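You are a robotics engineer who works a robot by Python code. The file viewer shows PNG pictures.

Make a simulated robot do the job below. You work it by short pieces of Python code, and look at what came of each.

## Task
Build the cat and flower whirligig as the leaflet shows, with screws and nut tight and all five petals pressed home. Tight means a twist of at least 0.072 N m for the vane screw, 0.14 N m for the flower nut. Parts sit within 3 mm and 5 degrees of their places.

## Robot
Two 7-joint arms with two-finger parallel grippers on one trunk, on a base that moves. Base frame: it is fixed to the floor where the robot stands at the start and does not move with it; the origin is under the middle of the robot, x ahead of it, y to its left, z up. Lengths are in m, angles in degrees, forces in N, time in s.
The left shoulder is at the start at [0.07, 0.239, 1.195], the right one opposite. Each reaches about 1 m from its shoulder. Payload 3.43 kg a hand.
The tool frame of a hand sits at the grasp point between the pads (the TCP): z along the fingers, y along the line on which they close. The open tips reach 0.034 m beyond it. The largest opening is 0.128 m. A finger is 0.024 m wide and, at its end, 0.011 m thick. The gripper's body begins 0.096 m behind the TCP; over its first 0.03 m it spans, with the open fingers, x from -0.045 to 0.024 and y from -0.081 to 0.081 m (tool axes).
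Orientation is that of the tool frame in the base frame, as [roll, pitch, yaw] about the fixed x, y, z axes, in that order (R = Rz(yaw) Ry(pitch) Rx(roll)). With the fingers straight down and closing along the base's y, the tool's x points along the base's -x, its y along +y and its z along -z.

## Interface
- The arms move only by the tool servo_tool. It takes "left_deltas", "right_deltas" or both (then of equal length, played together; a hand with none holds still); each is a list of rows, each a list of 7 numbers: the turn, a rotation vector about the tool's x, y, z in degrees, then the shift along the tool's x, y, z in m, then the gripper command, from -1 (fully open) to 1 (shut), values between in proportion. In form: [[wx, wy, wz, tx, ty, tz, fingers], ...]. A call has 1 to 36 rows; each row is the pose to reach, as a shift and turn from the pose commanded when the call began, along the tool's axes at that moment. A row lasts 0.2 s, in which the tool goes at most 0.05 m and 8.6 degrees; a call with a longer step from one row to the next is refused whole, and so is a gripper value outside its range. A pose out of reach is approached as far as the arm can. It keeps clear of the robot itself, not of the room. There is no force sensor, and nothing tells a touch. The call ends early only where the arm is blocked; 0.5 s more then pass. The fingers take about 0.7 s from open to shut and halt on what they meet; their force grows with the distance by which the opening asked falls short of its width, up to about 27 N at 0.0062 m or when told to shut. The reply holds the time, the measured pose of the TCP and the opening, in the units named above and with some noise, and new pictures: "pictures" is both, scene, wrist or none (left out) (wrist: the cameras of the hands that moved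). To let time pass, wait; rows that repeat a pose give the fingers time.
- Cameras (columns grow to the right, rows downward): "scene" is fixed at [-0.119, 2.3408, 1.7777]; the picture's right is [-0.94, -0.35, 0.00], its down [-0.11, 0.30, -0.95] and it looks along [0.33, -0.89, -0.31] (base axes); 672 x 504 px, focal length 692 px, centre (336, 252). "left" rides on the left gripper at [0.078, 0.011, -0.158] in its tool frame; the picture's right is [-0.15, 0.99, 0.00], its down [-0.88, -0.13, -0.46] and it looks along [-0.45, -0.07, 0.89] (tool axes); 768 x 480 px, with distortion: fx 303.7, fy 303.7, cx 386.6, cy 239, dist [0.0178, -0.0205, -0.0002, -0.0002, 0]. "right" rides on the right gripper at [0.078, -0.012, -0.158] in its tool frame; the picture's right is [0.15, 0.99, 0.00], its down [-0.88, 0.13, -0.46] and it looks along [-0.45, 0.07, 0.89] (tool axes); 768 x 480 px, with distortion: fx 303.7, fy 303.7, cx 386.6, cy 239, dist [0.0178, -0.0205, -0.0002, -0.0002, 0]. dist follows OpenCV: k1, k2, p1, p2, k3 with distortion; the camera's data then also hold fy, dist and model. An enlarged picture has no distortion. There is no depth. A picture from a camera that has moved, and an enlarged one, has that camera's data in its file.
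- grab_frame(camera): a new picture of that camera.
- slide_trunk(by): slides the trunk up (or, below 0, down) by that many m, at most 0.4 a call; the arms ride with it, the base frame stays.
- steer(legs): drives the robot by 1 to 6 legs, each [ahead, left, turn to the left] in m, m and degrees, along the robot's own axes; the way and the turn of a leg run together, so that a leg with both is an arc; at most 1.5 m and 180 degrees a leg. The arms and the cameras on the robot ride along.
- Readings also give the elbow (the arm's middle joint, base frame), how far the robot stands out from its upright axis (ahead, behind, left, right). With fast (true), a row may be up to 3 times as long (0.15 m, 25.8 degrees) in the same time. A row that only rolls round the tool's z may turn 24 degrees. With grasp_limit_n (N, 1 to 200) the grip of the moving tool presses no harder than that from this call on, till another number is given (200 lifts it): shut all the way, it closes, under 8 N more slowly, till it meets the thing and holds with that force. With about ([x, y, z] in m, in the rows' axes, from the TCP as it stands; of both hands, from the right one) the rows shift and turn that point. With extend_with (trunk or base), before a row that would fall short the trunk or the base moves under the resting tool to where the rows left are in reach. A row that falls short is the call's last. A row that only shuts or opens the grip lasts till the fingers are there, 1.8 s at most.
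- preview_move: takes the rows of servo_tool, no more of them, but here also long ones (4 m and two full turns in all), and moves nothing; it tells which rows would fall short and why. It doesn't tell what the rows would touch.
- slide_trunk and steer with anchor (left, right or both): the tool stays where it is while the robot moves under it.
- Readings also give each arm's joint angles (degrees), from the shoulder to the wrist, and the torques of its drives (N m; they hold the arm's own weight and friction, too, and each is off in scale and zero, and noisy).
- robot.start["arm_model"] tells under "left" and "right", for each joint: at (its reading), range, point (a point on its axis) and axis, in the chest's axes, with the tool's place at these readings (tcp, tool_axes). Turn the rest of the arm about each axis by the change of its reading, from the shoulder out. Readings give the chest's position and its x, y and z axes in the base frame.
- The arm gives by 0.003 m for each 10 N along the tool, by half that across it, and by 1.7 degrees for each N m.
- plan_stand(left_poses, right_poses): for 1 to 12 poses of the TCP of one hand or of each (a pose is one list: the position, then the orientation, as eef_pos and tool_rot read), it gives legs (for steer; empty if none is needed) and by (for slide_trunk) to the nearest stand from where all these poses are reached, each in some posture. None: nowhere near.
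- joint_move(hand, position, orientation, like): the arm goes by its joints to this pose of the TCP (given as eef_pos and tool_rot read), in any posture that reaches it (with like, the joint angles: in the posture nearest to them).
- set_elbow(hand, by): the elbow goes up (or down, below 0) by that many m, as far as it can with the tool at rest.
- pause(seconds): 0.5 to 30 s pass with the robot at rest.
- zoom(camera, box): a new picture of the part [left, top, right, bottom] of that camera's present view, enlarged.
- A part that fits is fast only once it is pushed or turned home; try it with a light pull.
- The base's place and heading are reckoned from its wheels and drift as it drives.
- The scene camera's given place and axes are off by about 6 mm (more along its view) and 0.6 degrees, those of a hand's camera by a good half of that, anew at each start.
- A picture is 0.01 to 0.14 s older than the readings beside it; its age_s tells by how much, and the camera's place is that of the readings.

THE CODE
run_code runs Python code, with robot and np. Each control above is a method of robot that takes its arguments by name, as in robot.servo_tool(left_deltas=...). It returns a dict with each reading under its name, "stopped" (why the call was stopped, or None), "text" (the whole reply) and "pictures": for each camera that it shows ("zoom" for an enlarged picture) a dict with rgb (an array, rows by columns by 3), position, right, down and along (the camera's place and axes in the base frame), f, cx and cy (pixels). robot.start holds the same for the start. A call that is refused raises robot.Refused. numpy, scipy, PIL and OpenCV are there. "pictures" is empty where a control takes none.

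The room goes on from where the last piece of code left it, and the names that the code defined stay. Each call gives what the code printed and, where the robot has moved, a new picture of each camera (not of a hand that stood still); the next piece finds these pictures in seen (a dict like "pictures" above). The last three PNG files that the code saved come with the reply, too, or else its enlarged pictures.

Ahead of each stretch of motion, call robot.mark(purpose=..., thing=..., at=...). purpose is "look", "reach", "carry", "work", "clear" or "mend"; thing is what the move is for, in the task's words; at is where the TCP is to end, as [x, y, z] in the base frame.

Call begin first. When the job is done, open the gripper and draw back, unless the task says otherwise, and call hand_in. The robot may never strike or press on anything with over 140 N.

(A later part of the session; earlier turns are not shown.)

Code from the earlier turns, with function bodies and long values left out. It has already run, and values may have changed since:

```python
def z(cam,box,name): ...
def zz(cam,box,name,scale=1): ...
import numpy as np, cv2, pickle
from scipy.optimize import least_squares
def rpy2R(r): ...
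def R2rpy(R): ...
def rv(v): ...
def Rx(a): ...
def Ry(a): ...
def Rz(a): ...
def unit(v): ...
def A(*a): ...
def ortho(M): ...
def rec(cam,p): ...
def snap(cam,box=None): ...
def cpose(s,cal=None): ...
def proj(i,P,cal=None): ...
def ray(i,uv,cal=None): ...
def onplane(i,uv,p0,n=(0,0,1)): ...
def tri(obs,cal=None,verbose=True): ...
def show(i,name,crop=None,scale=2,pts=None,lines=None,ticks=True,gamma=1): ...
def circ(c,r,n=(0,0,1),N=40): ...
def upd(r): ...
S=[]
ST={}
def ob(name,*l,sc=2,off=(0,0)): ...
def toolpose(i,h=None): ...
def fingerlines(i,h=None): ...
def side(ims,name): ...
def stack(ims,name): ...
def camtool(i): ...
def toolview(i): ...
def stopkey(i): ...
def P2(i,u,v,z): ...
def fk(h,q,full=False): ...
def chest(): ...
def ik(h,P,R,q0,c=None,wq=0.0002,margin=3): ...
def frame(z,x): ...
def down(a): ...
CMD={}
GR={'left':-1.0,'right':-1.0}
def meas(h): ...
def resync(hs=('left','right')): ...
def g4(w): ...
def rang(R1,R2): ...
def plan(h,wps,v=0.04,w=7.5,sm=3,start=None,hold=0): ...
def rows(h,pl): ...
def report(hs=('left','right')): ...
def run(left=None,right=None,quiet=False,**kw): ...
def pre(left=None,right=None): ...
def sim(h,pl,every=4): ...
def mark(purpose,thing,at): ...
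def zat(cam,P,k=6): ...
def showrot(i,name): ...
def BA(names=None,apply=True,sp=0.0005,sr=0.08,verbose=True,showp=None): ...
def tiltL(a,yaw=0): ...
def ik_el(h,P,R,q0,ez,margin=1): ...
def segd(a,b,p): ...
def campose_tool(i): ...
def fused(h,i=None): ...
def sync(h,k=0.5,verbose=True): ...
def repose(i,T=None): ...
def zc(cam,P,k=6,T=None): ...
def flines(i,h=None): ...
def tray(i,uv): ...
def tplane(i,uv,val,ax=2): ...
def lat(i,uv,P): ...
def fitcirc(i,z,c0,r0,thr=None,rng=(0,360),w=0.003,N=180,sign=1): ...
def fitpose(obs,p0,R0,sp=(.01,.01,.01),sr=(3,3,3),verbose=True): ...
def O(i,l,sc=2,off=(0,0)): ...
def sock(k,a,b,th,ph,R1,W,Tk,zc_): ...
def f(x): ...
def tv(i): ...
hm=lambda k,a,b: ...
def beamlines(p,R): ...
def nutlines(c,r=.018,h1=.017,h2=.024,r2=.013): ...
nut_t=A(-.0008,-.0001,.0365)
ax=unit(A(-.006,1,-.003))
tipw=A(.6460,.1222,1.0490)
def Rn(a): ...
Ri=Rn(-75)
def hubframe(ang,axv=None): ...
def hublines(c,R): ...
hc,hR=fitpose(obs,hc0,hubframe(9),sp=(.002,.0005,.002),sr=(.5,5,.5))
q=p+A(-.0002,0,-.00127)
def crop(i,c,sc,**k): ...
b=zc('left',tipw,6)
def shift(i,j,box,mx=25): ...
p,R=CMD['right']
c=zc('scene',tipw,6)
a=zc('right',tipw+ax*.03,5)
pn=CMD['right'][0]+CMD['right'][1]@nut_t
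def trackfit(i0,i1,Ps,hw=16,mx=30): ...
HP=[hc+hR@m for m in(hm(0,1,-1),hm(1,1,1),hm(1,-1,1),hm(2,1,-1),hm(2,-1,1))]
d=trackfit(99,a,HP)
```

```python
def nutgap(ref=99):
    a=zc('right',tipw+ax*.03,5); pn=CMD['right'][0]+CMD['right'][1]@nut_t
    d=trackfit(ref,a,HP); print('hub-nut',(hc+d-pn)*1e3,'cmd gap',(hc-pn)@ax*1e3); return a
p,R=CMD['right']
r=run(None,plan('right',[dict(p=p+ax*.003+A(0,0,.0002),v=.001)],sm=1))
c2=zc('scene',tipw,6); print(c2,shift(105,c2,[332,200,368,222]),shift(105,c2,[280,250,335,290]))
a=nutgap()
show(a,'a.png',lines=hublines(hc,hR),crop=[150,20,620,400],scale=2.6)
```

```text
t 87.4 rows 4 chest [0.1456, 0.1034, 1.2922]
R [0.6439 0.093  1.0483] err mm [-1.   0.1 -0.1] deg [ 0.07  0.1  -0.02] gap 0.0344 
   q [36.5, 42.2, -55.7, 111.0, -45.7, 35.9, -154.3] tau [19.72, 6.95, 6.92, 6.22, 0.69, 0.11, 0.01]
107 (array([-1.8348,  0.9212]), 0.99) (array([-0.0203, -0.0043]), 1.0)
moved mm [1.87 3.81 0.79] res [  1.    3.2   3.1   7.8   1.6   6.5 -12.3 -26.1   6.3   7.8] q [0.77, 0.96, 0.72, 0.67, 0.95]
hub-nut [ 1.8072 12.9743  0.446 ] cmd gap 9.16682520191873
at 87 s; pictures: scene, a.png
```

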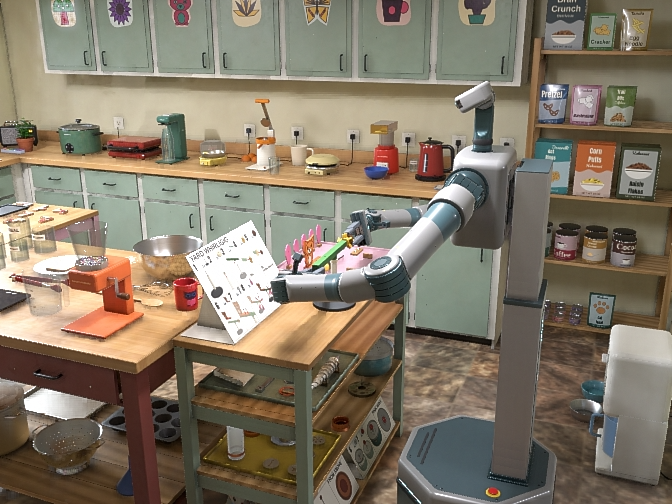

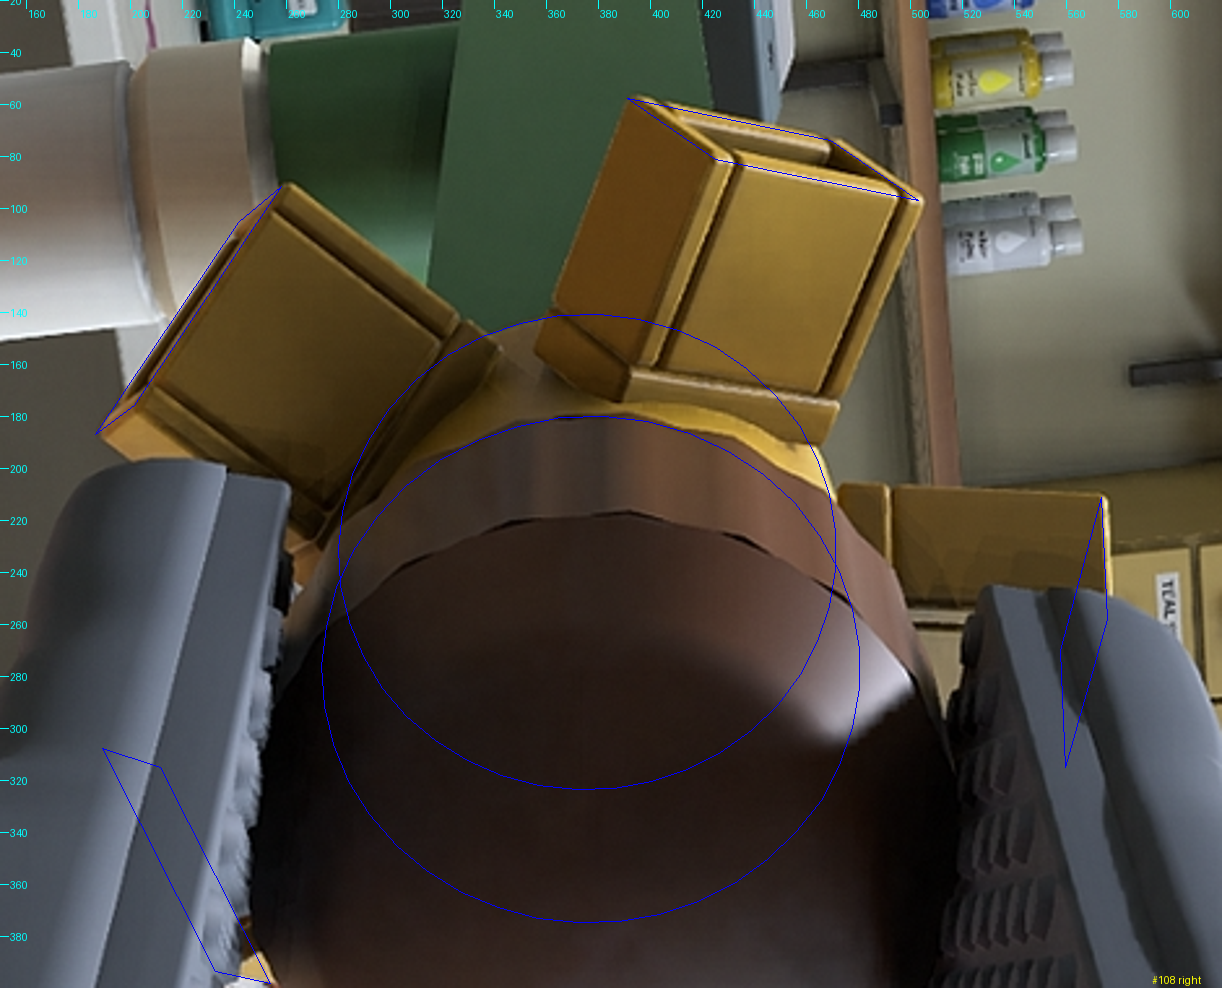

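```python
p,R=CMD['right']
r=run(None,plan('right',[dict(p=p+ax*.004,v=.0013)],sm=1))
c3=zc('scene',tipw,6); print(c3,shift(c2,c3,[332,200,368,222]),shift(c2,c3,[345,150,420,200]),shift(c2,c3,[280,250,335,290]))
HP=[hc+hR@m for m in(hm(1,1,-1),hm(1,1,1),hm(1,-1,1),hm(2,-1,1))]
a=nutgap(108)
show(a,'a.png',lines=hublines(hc,hR),crop=[150,20,620,400],scale=2.6)
```

```text
t 88.3 rows 4 chest [0.1455, 0.1035, 1.2922]
R [0.644  0.0959 1.0488] err mm [-0.8 -1.   0.4] deg [ 0.07  0.1  -0.02] gap 0.0344 
   q [36.7, 41.9, -56.1, 111.1, -46.2, 35.4, -153.9] tau [19.44, 6.41, 7.18, 5.24, 0.84, 0.37, 0.17]
109 (array([-1.4178,  1.7256]), 0.97) (array([-1.0331,  1.3965]), 0.99) (array([0.2464, 0.1966]), 1.0)
moved mm [0.37 0.15 0.19] res [-0.4 -0.2 -0.4 -0.4  0.5 -1.8  0.3  2.5] q [0.98, 0.98, 0.76, 0.96]
hub-nut [ 0.3398  5.3178 -0.1405] cmd gap 5.166825201918744
at 89 s; pictures: scene, right, a.png
```

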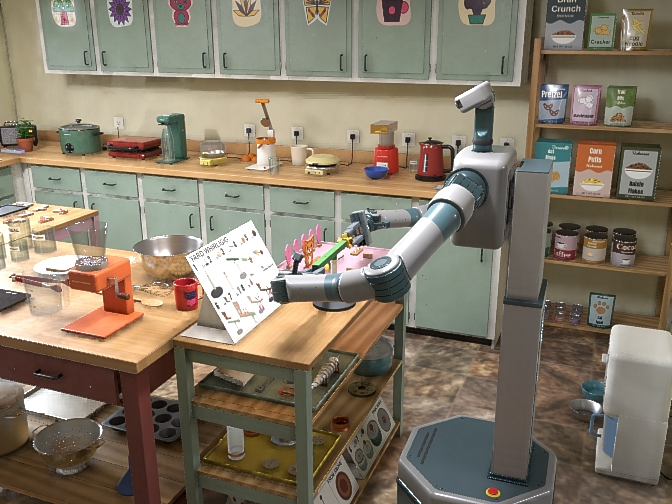

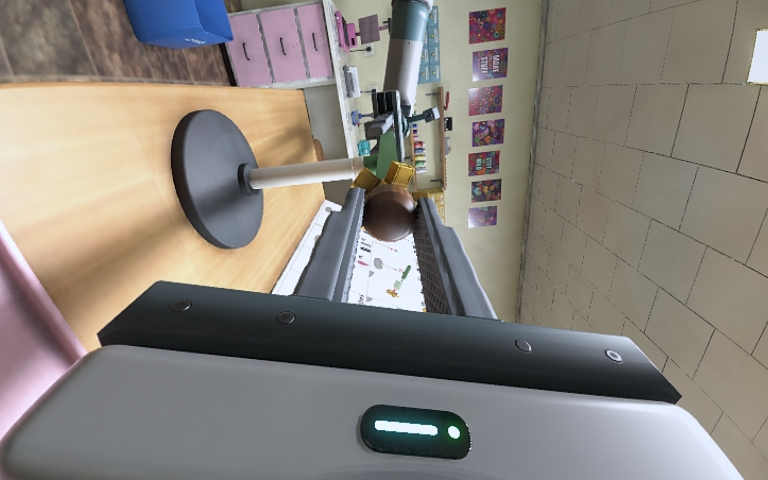

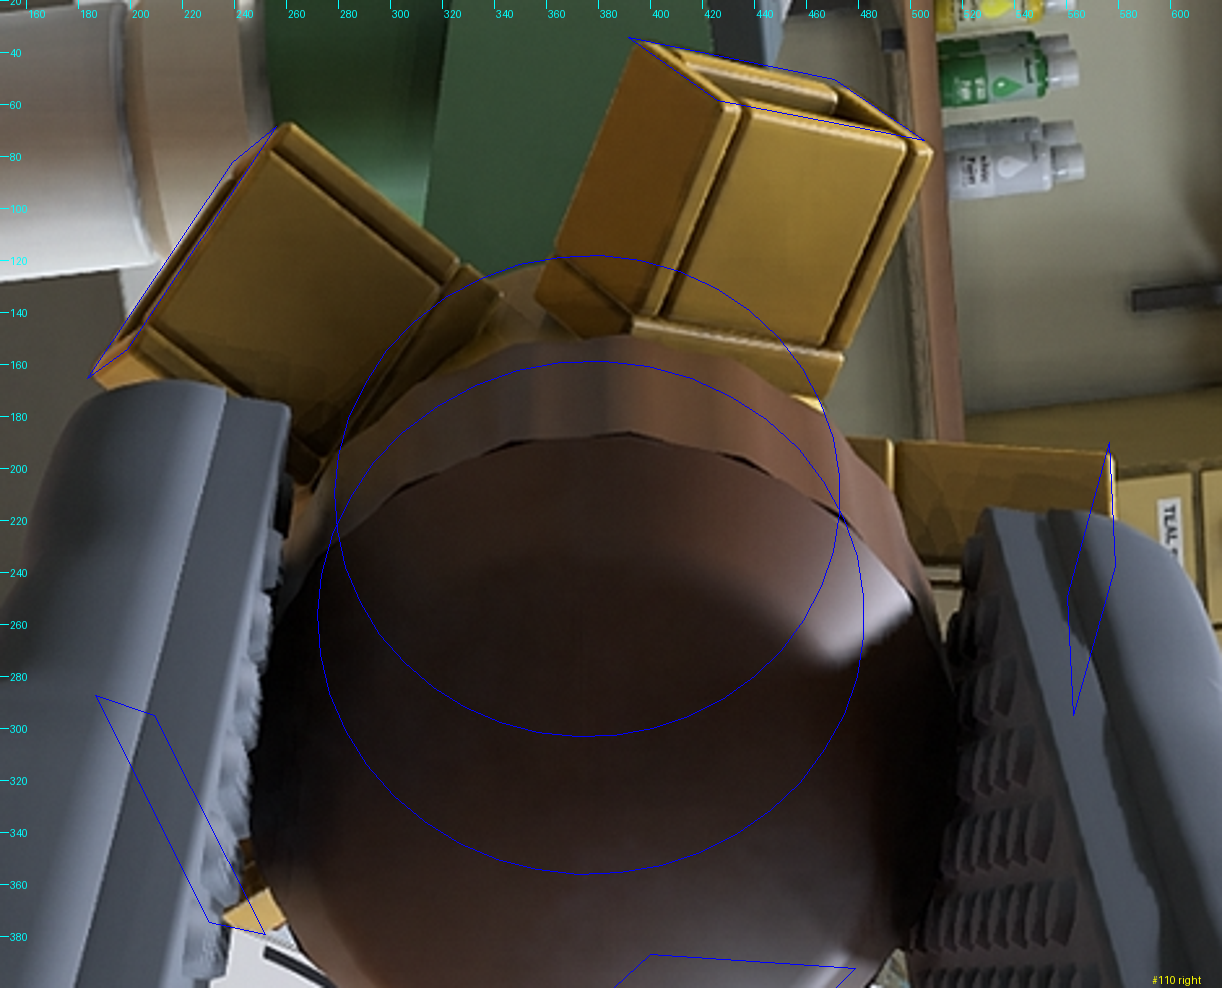

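```python
p,R=CMD['right']
r=run(None,plan('right',[dict(p=p+ax*.002,v=.001)],sm=1))
c4=zc('scene',tipw,6); print(c4,shift(c3,c4,[332,200,368,222]),shift(c3,c4,[345,150,420,200]),shift(c3,c4,[280,250,335,290]),shift(c3,c4,[228,365,275,400]))
a=nutgap(110); report(['left'])
show(a,'a.png',lines=hublines(hc,hR),crop=[150,20,620,400],scale=2.6)
```

```text
t 89.3 rows 3 chest [0.1455, 0.103, 1.2922]
R [0.644  0.0959 1.0488] err mm [-0.8 -3.   0.4] deg [ 0.07  0.1  -0.02] gap 0.0344 
   q [36.7, 41.8, -56.1, 111.1, -46.2, 35.4, -153.8] tau [20.05, 4.83, 6.43, 7.02, 0.71, 0.01, 0.1]
111 (array([0.0593, 0.0197]), 1.0) (array([0.0298, 0.101 ]), 1.0) (array([-0.0177,  0.0186]), 1.0) (array([-0.0108,  0.0101]), 1.0)
moved mm [-0.01  2.02 -0.22] res [ 0.3  0.1  0.2  0.3 -0.3  0.8 -0.2 -1.2] q [0.98, 0.99, 0.96, 0.97]
hub-nut [-0.0331  5.1857 -0.5428] cmd gap 3.1668252019187366
L [0.6446 0.4411 1.0345] err mm [ 0.9 -0.2  0. ] deg [ 0.29  0.29 -0.26] gap 0.0212 
   q [31.8, 69.7, -48.4, 90.7, 158.8, -72.5, 77.6] tau [12.14, 15.12, 7.43, 3.5, 1.34, 0.0, 0.21]
at 89 s; pictures: scene, a.png
```

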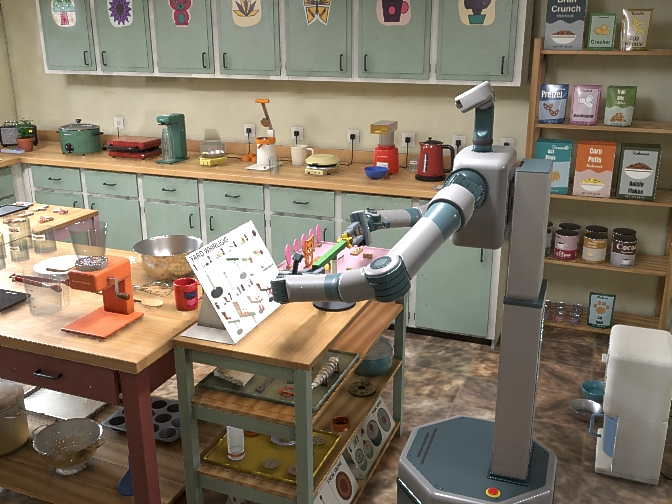

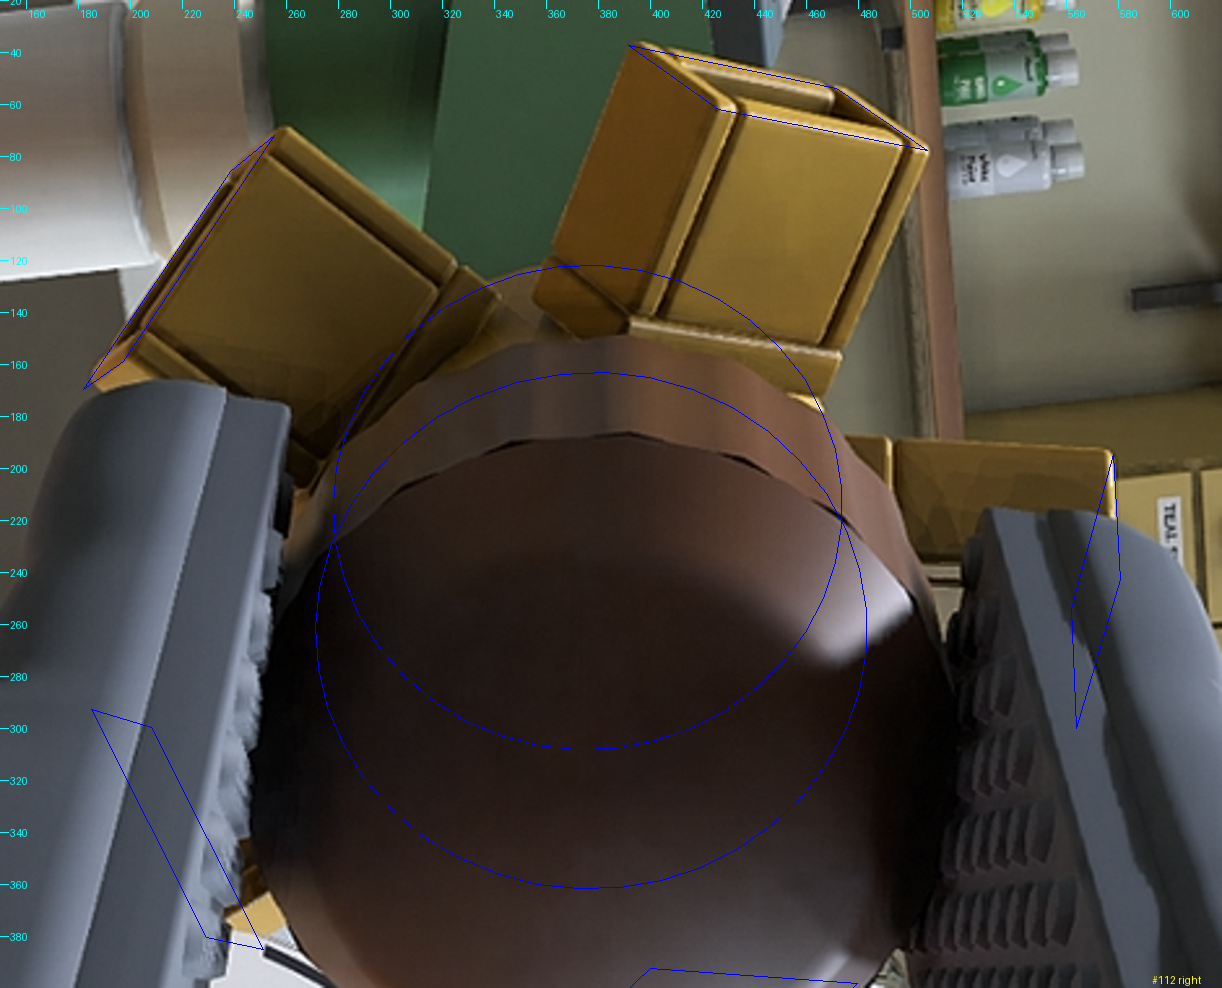

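```python
def rollabout(h,ang,pt,adv=0,step=8.4,g=None):
    p,R=CMD[h]; n=int(np.ceil(abs(ang)/step)); c=p+R@pt; out=[]
    for k in range(1,n+1):
        Rk=R@Rz(ang*k/n); out.append((c+R[:,2]*adv*k/n-Rk@pt,Rk,GR[h] if g is None else g))
    return out
pr=rollabout('right',300,A(nut_t[0],nut_t[1],0),adv=.0003)
print(rows('right',pr)[-1],rows('right',pr)[22])
r=run(None,pr,grasp_limit_n=10)
print(r['text'].split('right joints allow')[1][:50])
c5=zc('scene',tipw,6); print(shift(c4,c5,[280,250,335,290]))
a=zc('right',tipw+ax*.03,5); pn=CMD['right'][0]+CMD['right'][1]@nut_t
show(a,'a.png',lines=hublines(hc,hR)+[circ(pn,.018,ax)],crop=[150,20,620,400],scale=2.6)
side([crop(c4,[290,198,402,300],6),crop(c5,[290,198,402,300],6)],'c.png')
```

```text
[-3.772280364158642e-17, -1.5171110759994573e-17, -59.999999999999986, -0.00031339745962160085, -0.0007428203230276036, 0.0003000000000000054, 1.0] [-1.4183234355904953e-17, -1.1313843428786215e-17, -168.33333333333337, -0.0015632507401792015, -0.00035970812004218776, 0.0001916666666666742, 1.0]
t 97.2 rows 36 chest [0.1474, 0.103, 1.2918]
R [0.644  0.0973 1.0473] err mm [-0.9 -1.9 -0.3] deg [-0.04 -0.    0.04] gap 0.0348 
   q [87.0, 40.2, -127.7, 110.9, 49.8, 37.3, 62.0] tau [25.58, -0.7, 8.56, 3.0, 0.51, 1.59, 0.1]
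 a turn about the tool's z of: [120.0, -330.0]
tru
(array([-0.1944,  0.0409]), 1.0)
at 97 s; pictures: scene, right, a.png, c.png
```

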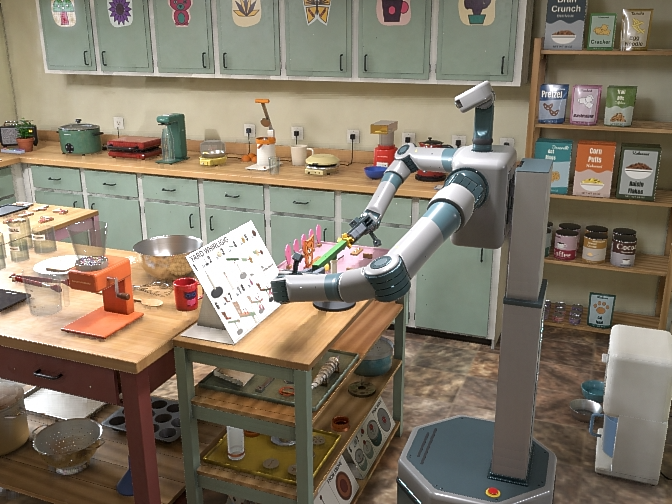

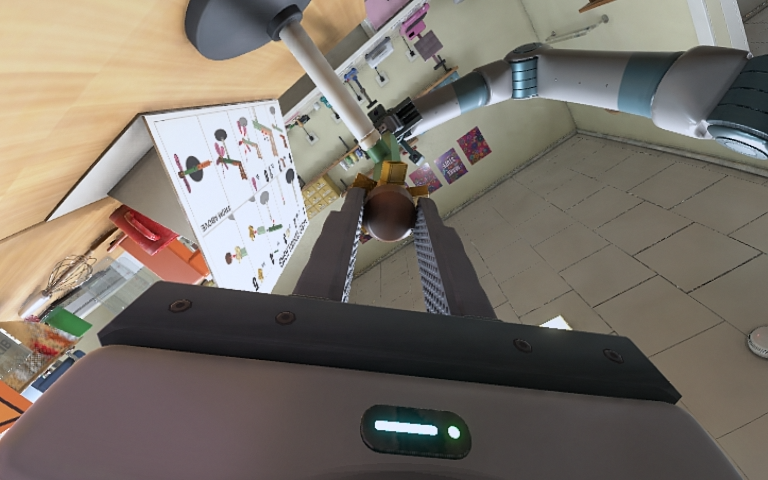

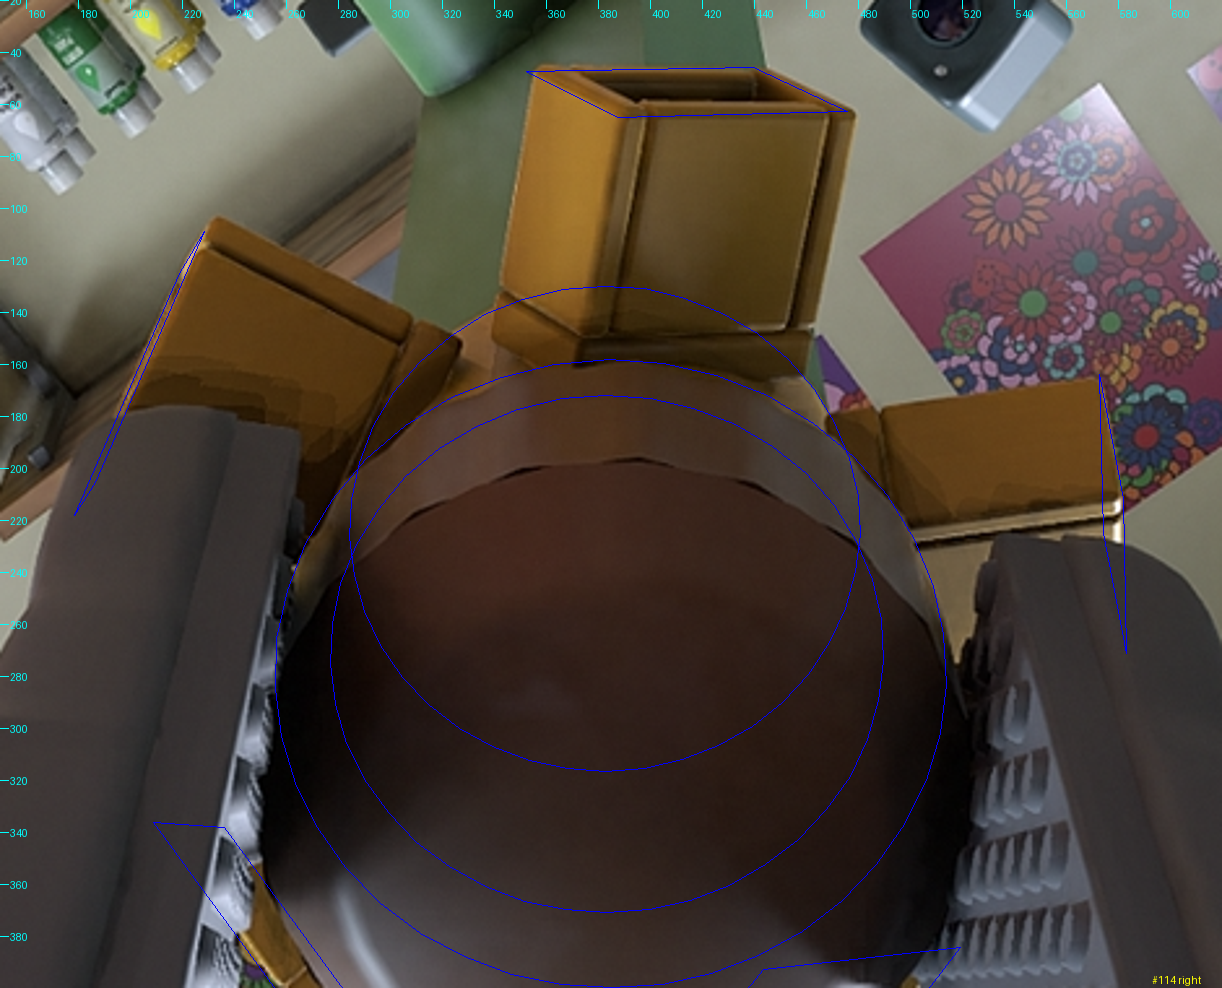

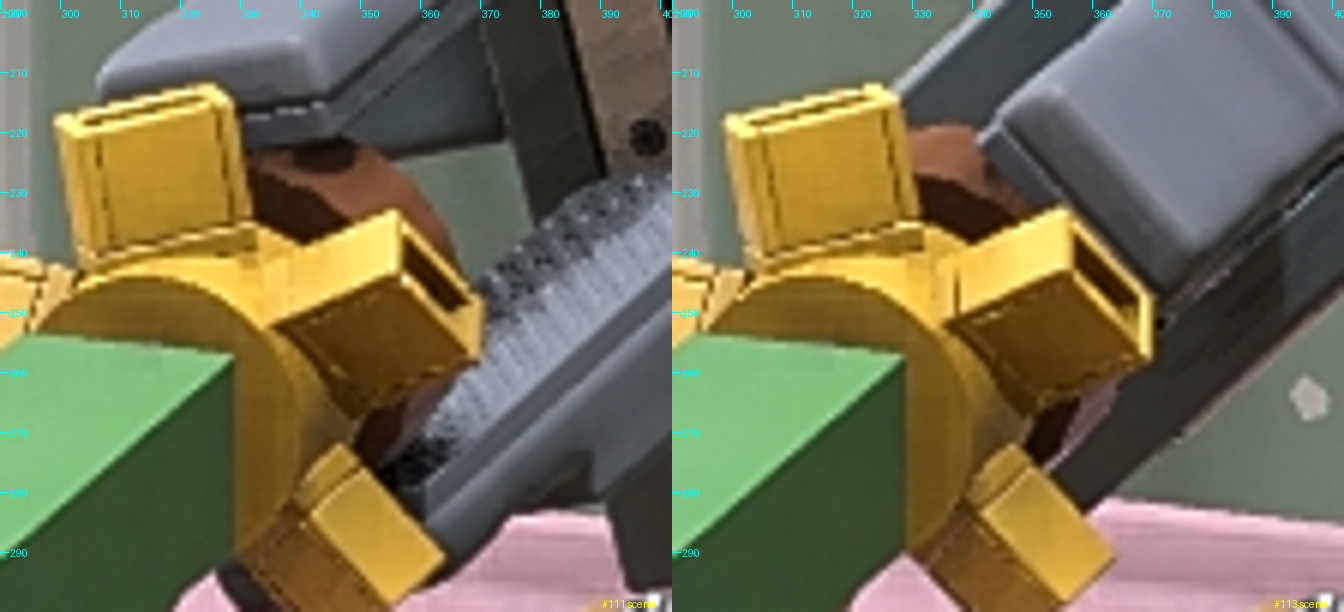

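```python
def pureroll(h,ang,step=22,g=None,start=None):
    p,R=start or CMD[h]; n=int(np.ceil(abs(ang)/step))
    return [(p,R@Rz(ang*k/n),GR[h] if g is None else g) for k in range(1,n+1)]
p,R=CMD['right']; c=p+R@A(nut_t[0],nut_t[1],0)-ax*.0008
go=g4(.046)
pr=[(p-ax*.0008,R,go),(c,R,go)]+pureroll('right',-300,g=go,start=(c,R))
r=run(None,pr)
print(r['text'].split('right joints allow')[1][:50], ST['right_elbow'])
c6=zc('scene',tipw,6); b6=zc('left',tipw,6)
a=zc('right',tipw+ax*.01,5); pn=CMD['right'][0]+CMD['right'][1]@A(0,0,.0365)
show(a,'a.png',lines=hublines(hc,hR)+[circ(pn,.018,ax),circ(pn-ax*.016,.018,ax)],crop=[150,20,620,480],scale=2.2)
side([crop(c4,[290,198,402,300],6),crop(c6,[290,198,402,300],6)],'c.png')
```

```text
t 101.2 rows 16 chest [0.1459, 0.1023, 1.2917]
R [0.6459 0.0993 1.0482] err mm [0.3 0.9 0.1] deg [-0.02 -0.4   0.11] gap 0.0458 
   q [36.0, 41.0, -54.6, 110.8, -48.1, 36.4, -152.5] tau [19.07, 5.59, 7.56, 5.55, 0.77, 0.16, 0.03]
 a turn about the tool's z of: [360.0, -30.0]
trun [0.4265, -0.3993, 1.0253]
at 101 s; pictures: scene, right, a.png, c.png
```

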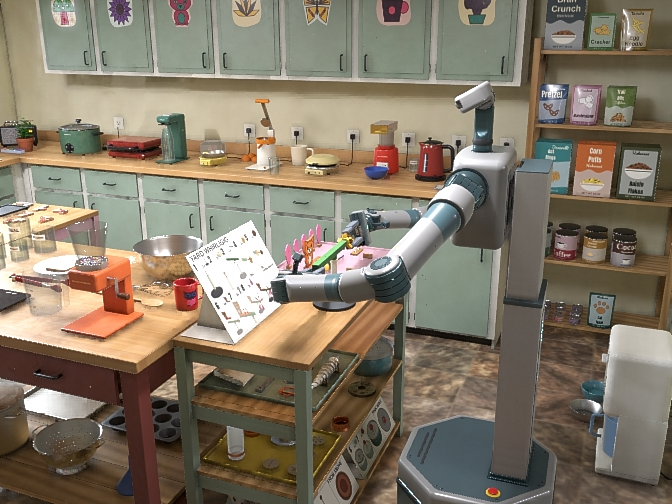

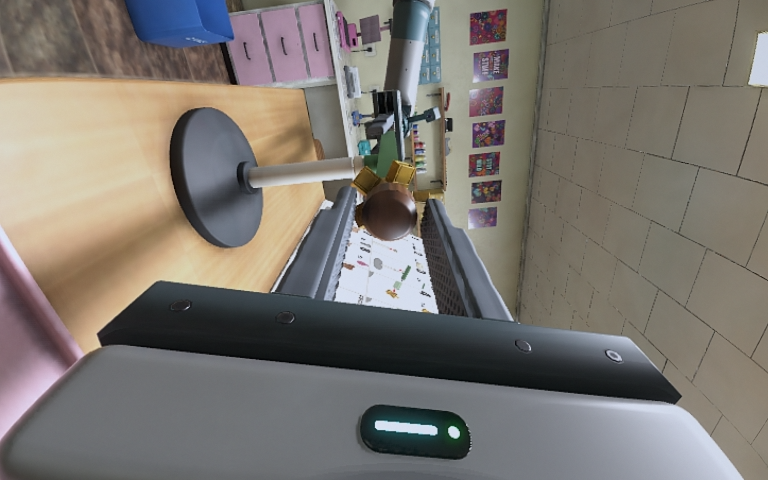

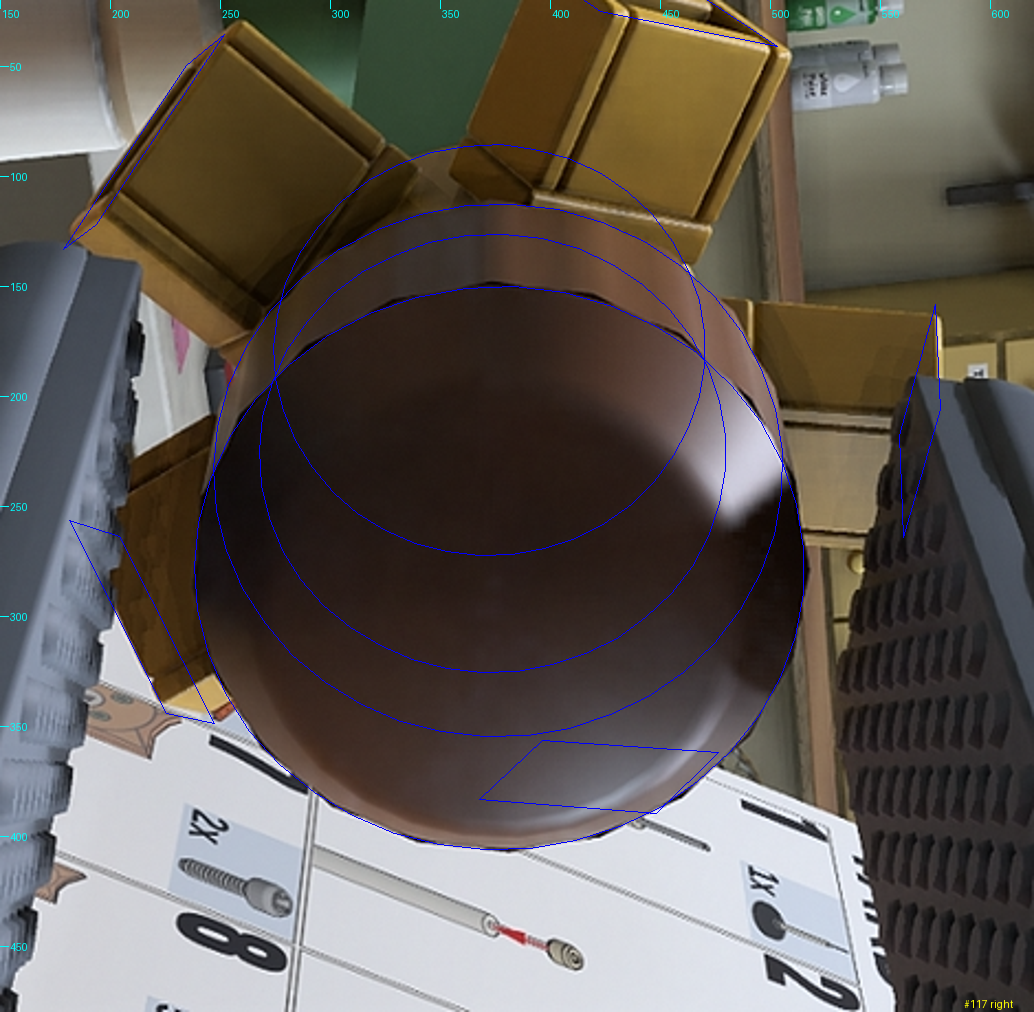

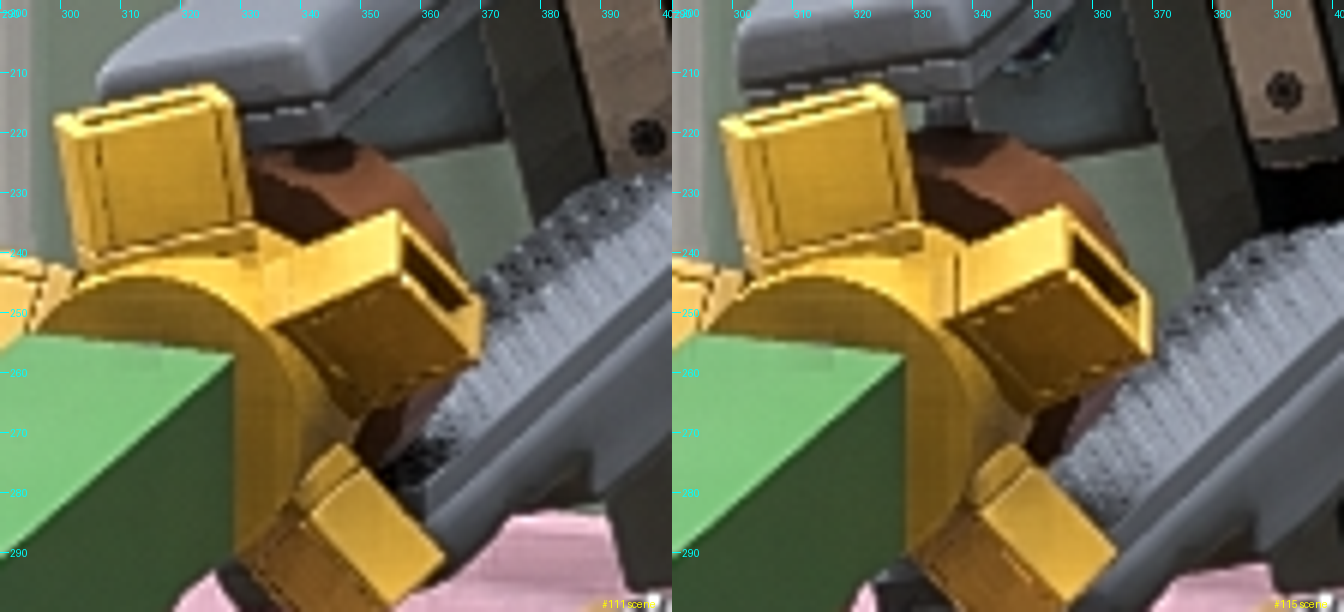

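```python
NB=[340,170,440,250]
def stroke(ang=300,lim=10,step=18,box=NB,adv=0):
    p,R=CMD['right']
    run(None,[(p,R,1.0)]*2,grasp_limit_n=lim,quiet=True); g0=ST['right_finger_gap']; t0=ST['right_joint torques'][6]
    a=snap('right',box)
    run(None,pureroll('right',ang,step),quiet=True)
    b=snap('right',box); report(['right']); print('gap',g0,'->',ST['right_finger_gap'],'tau7',t0,'->',ST['right_joint torques'][6],'t',ST['t'])
    return a,b
a,b=stroke()
side([crop(a,[100,20,680,480],1.3,gamma=.7),crop(b,[100,20,680,480],1.3,gamma=.7)],'a.png')
c7=zc('scene',tipw,6); side([crop(c5,[290,198,402,300],6),crop(c7,[290,198,402,300],6)],'c.png')
```

```text
R [0.6446 0.0984 1.0484] err mm [-1.   0.   0.3] deg [ 0.03  0.2  -0.09] gap 0.0354 
   q [87.2, 40.5, -127.4, 111.5, 50.1, 36.9, 62.0] tau [23.76, 0.6, 6.77, 2.41, 0.11, 1.66, -0.01]
gap 0.0354 -> 0.0354 tau7 0.1 -> -0.01 t 107.4
at 107 s; pictures: scene, right, a.png, c.png
```

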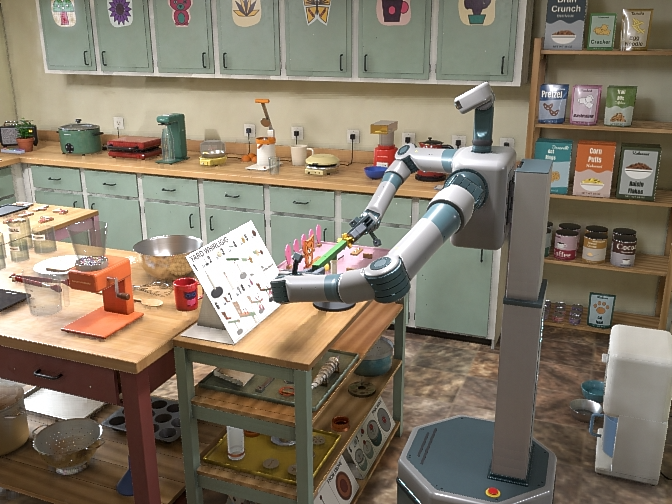

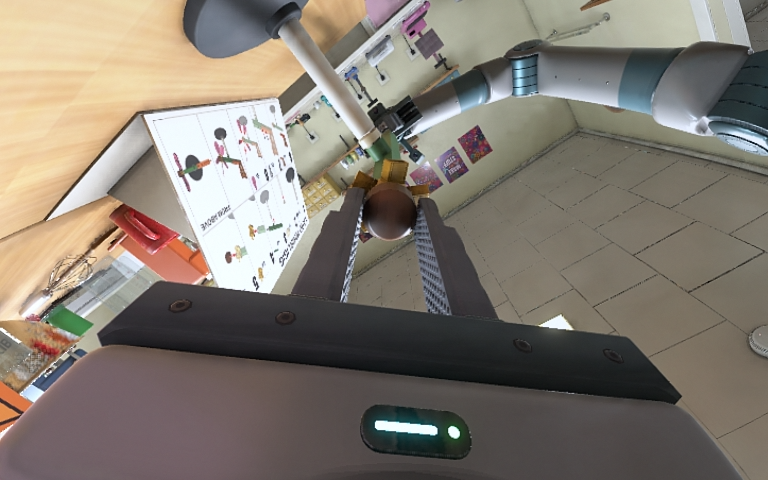

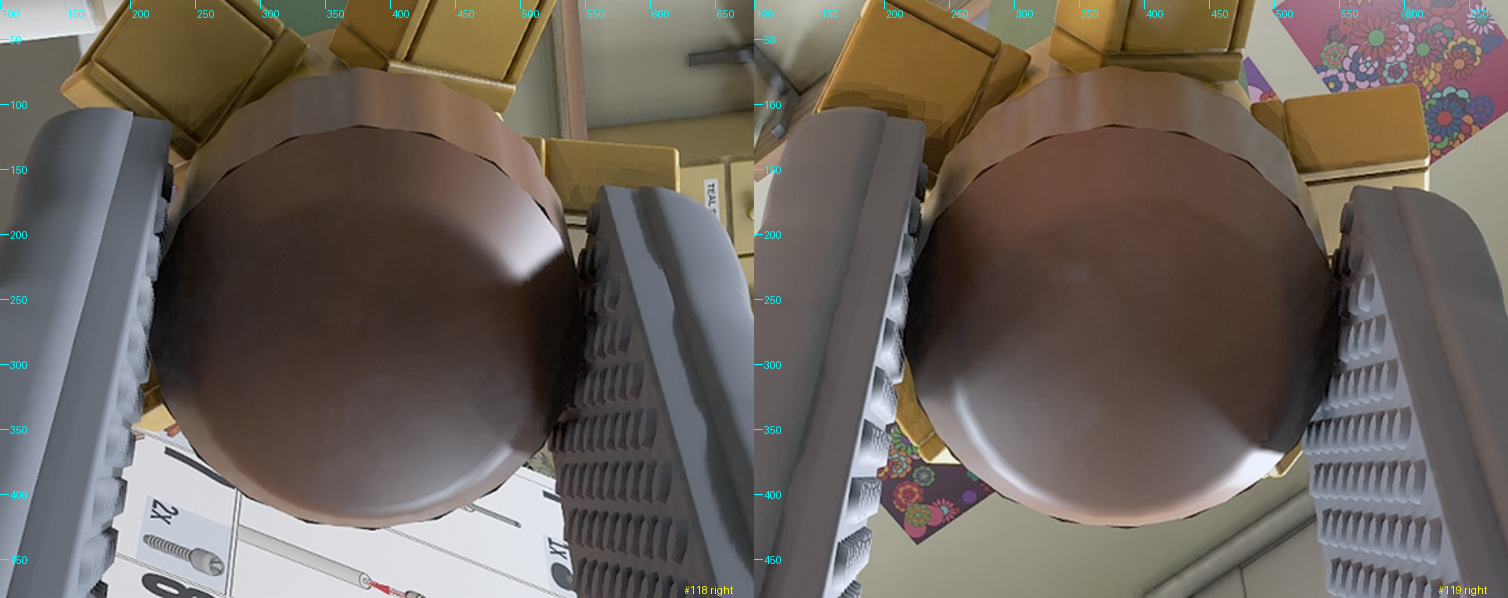

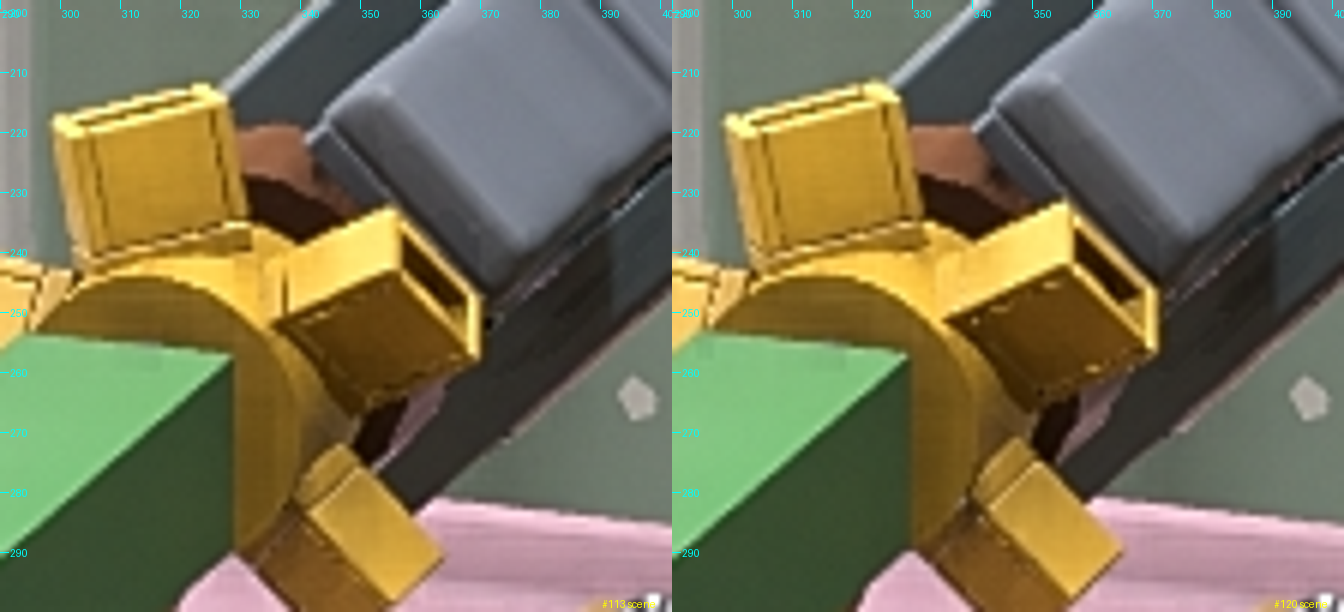

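```python
def rewind(ang=-300,w=.046):
    p,R=CMD['right']; go=g4(w)
    run(None,[(p,R,go)]+pureroll('right',ang,23.5,g=go),quiet=True)
rewind()
a2=zc('right',tipw+ax*.01,5)
def relnut(i,j):
    s=[shift(i,j,b,12) for b in([225,35,275,85],[410,20,500,70],[250,330,500,420])]
    print(s)
relnut(117,a2)
side([crop(117,[150,0,620,440],1.6),crop(a2,[150,0,620,440],1.6)],'a.png')
b7=zc('left',tipw,6); side([crop(b6,[290,120,480,300],4),crop(b7,[290,120,480,300],4)],'b.png')
```

```text
[(array([2.4373, 4.1126]), 0.98), (array([2.6697, 5.2207]), 0.98), (array([2.6625, 0.7597]), 0.96)]
at 111 s; pictures: scene, right, a.png, b.png
```

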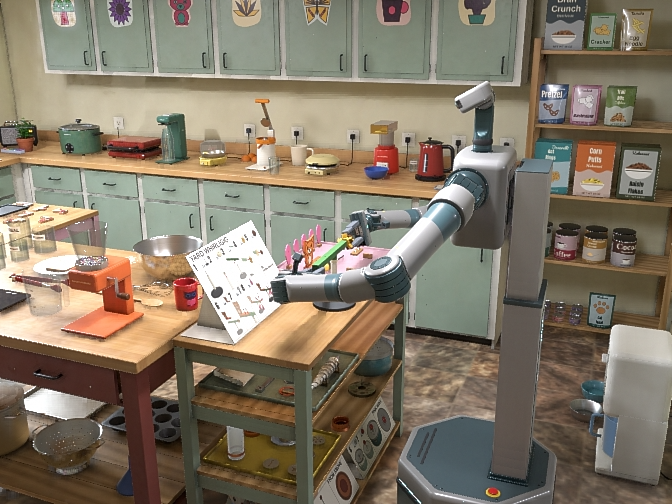

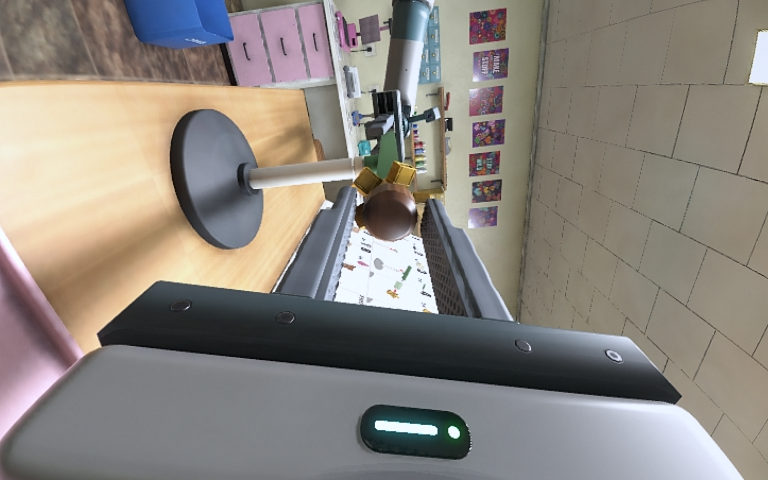

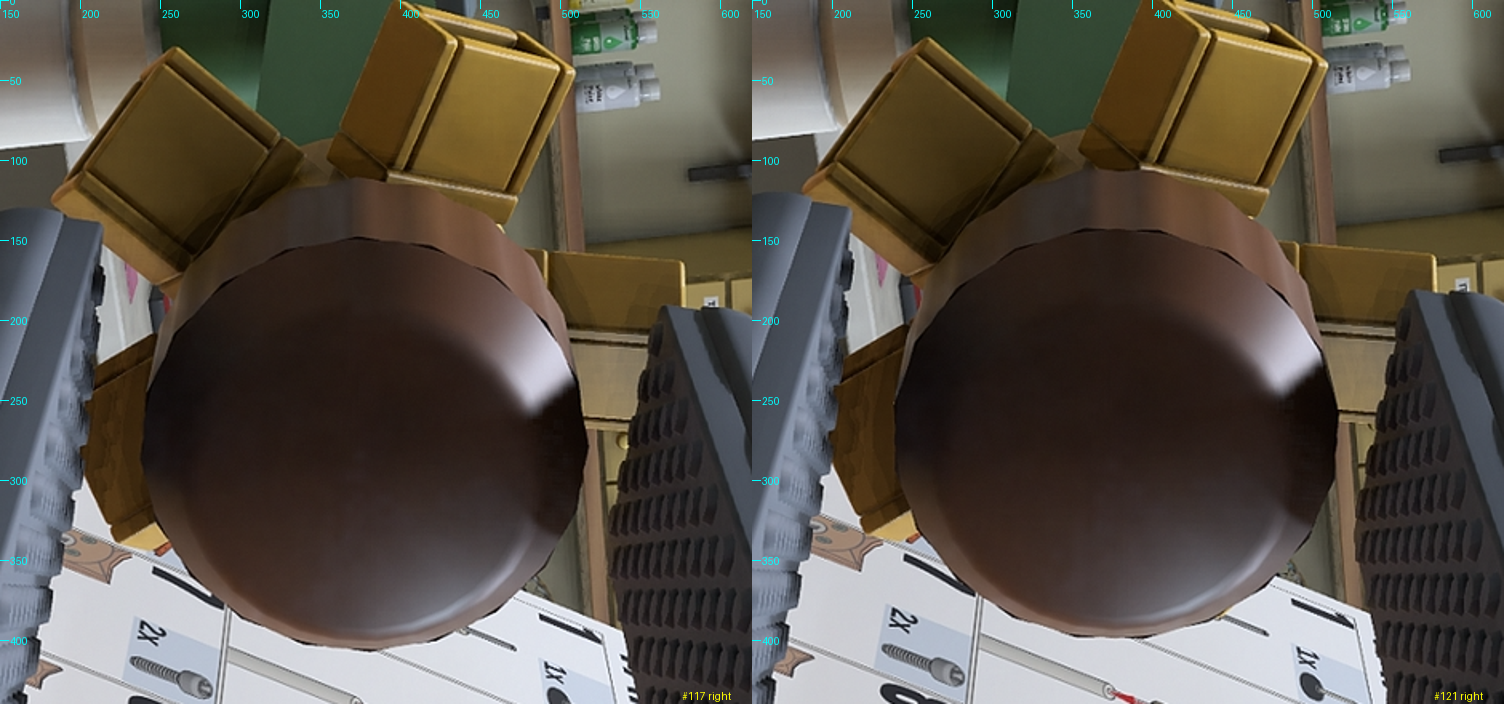

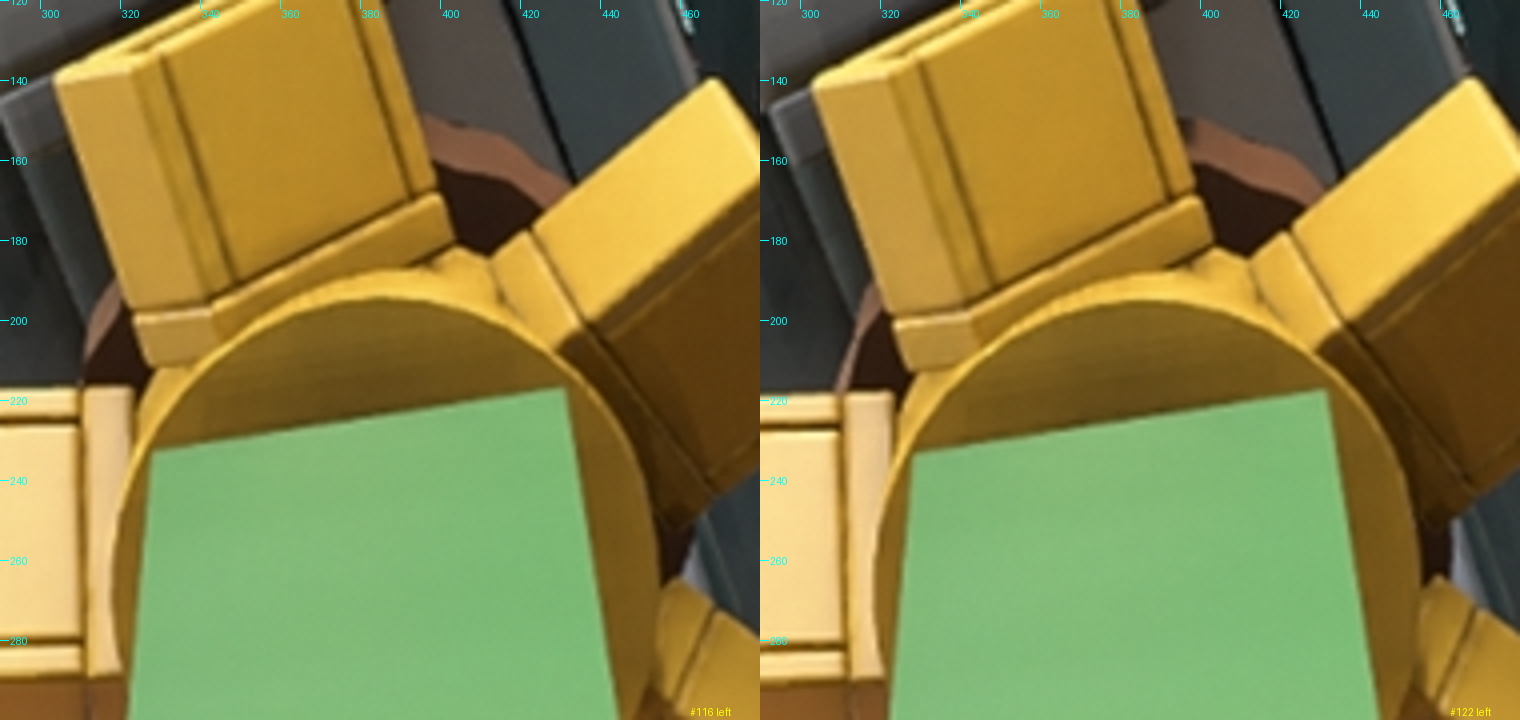

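```python
import inspect
print(NB)
i=snap('right'); j=snap('right',NB); k=zc('scene',A(0.6453,0.135,1.048),6)
show(i,'a.png',scale=1.5); show(j,'b.png',scale=1.5); show(k,'c.png',scale=1.5)
print(i,j,k)
```

```text
[340, 170, 440, 250]
123 124 125
at 111 s; pictures: a.png, b.png, c.png
```

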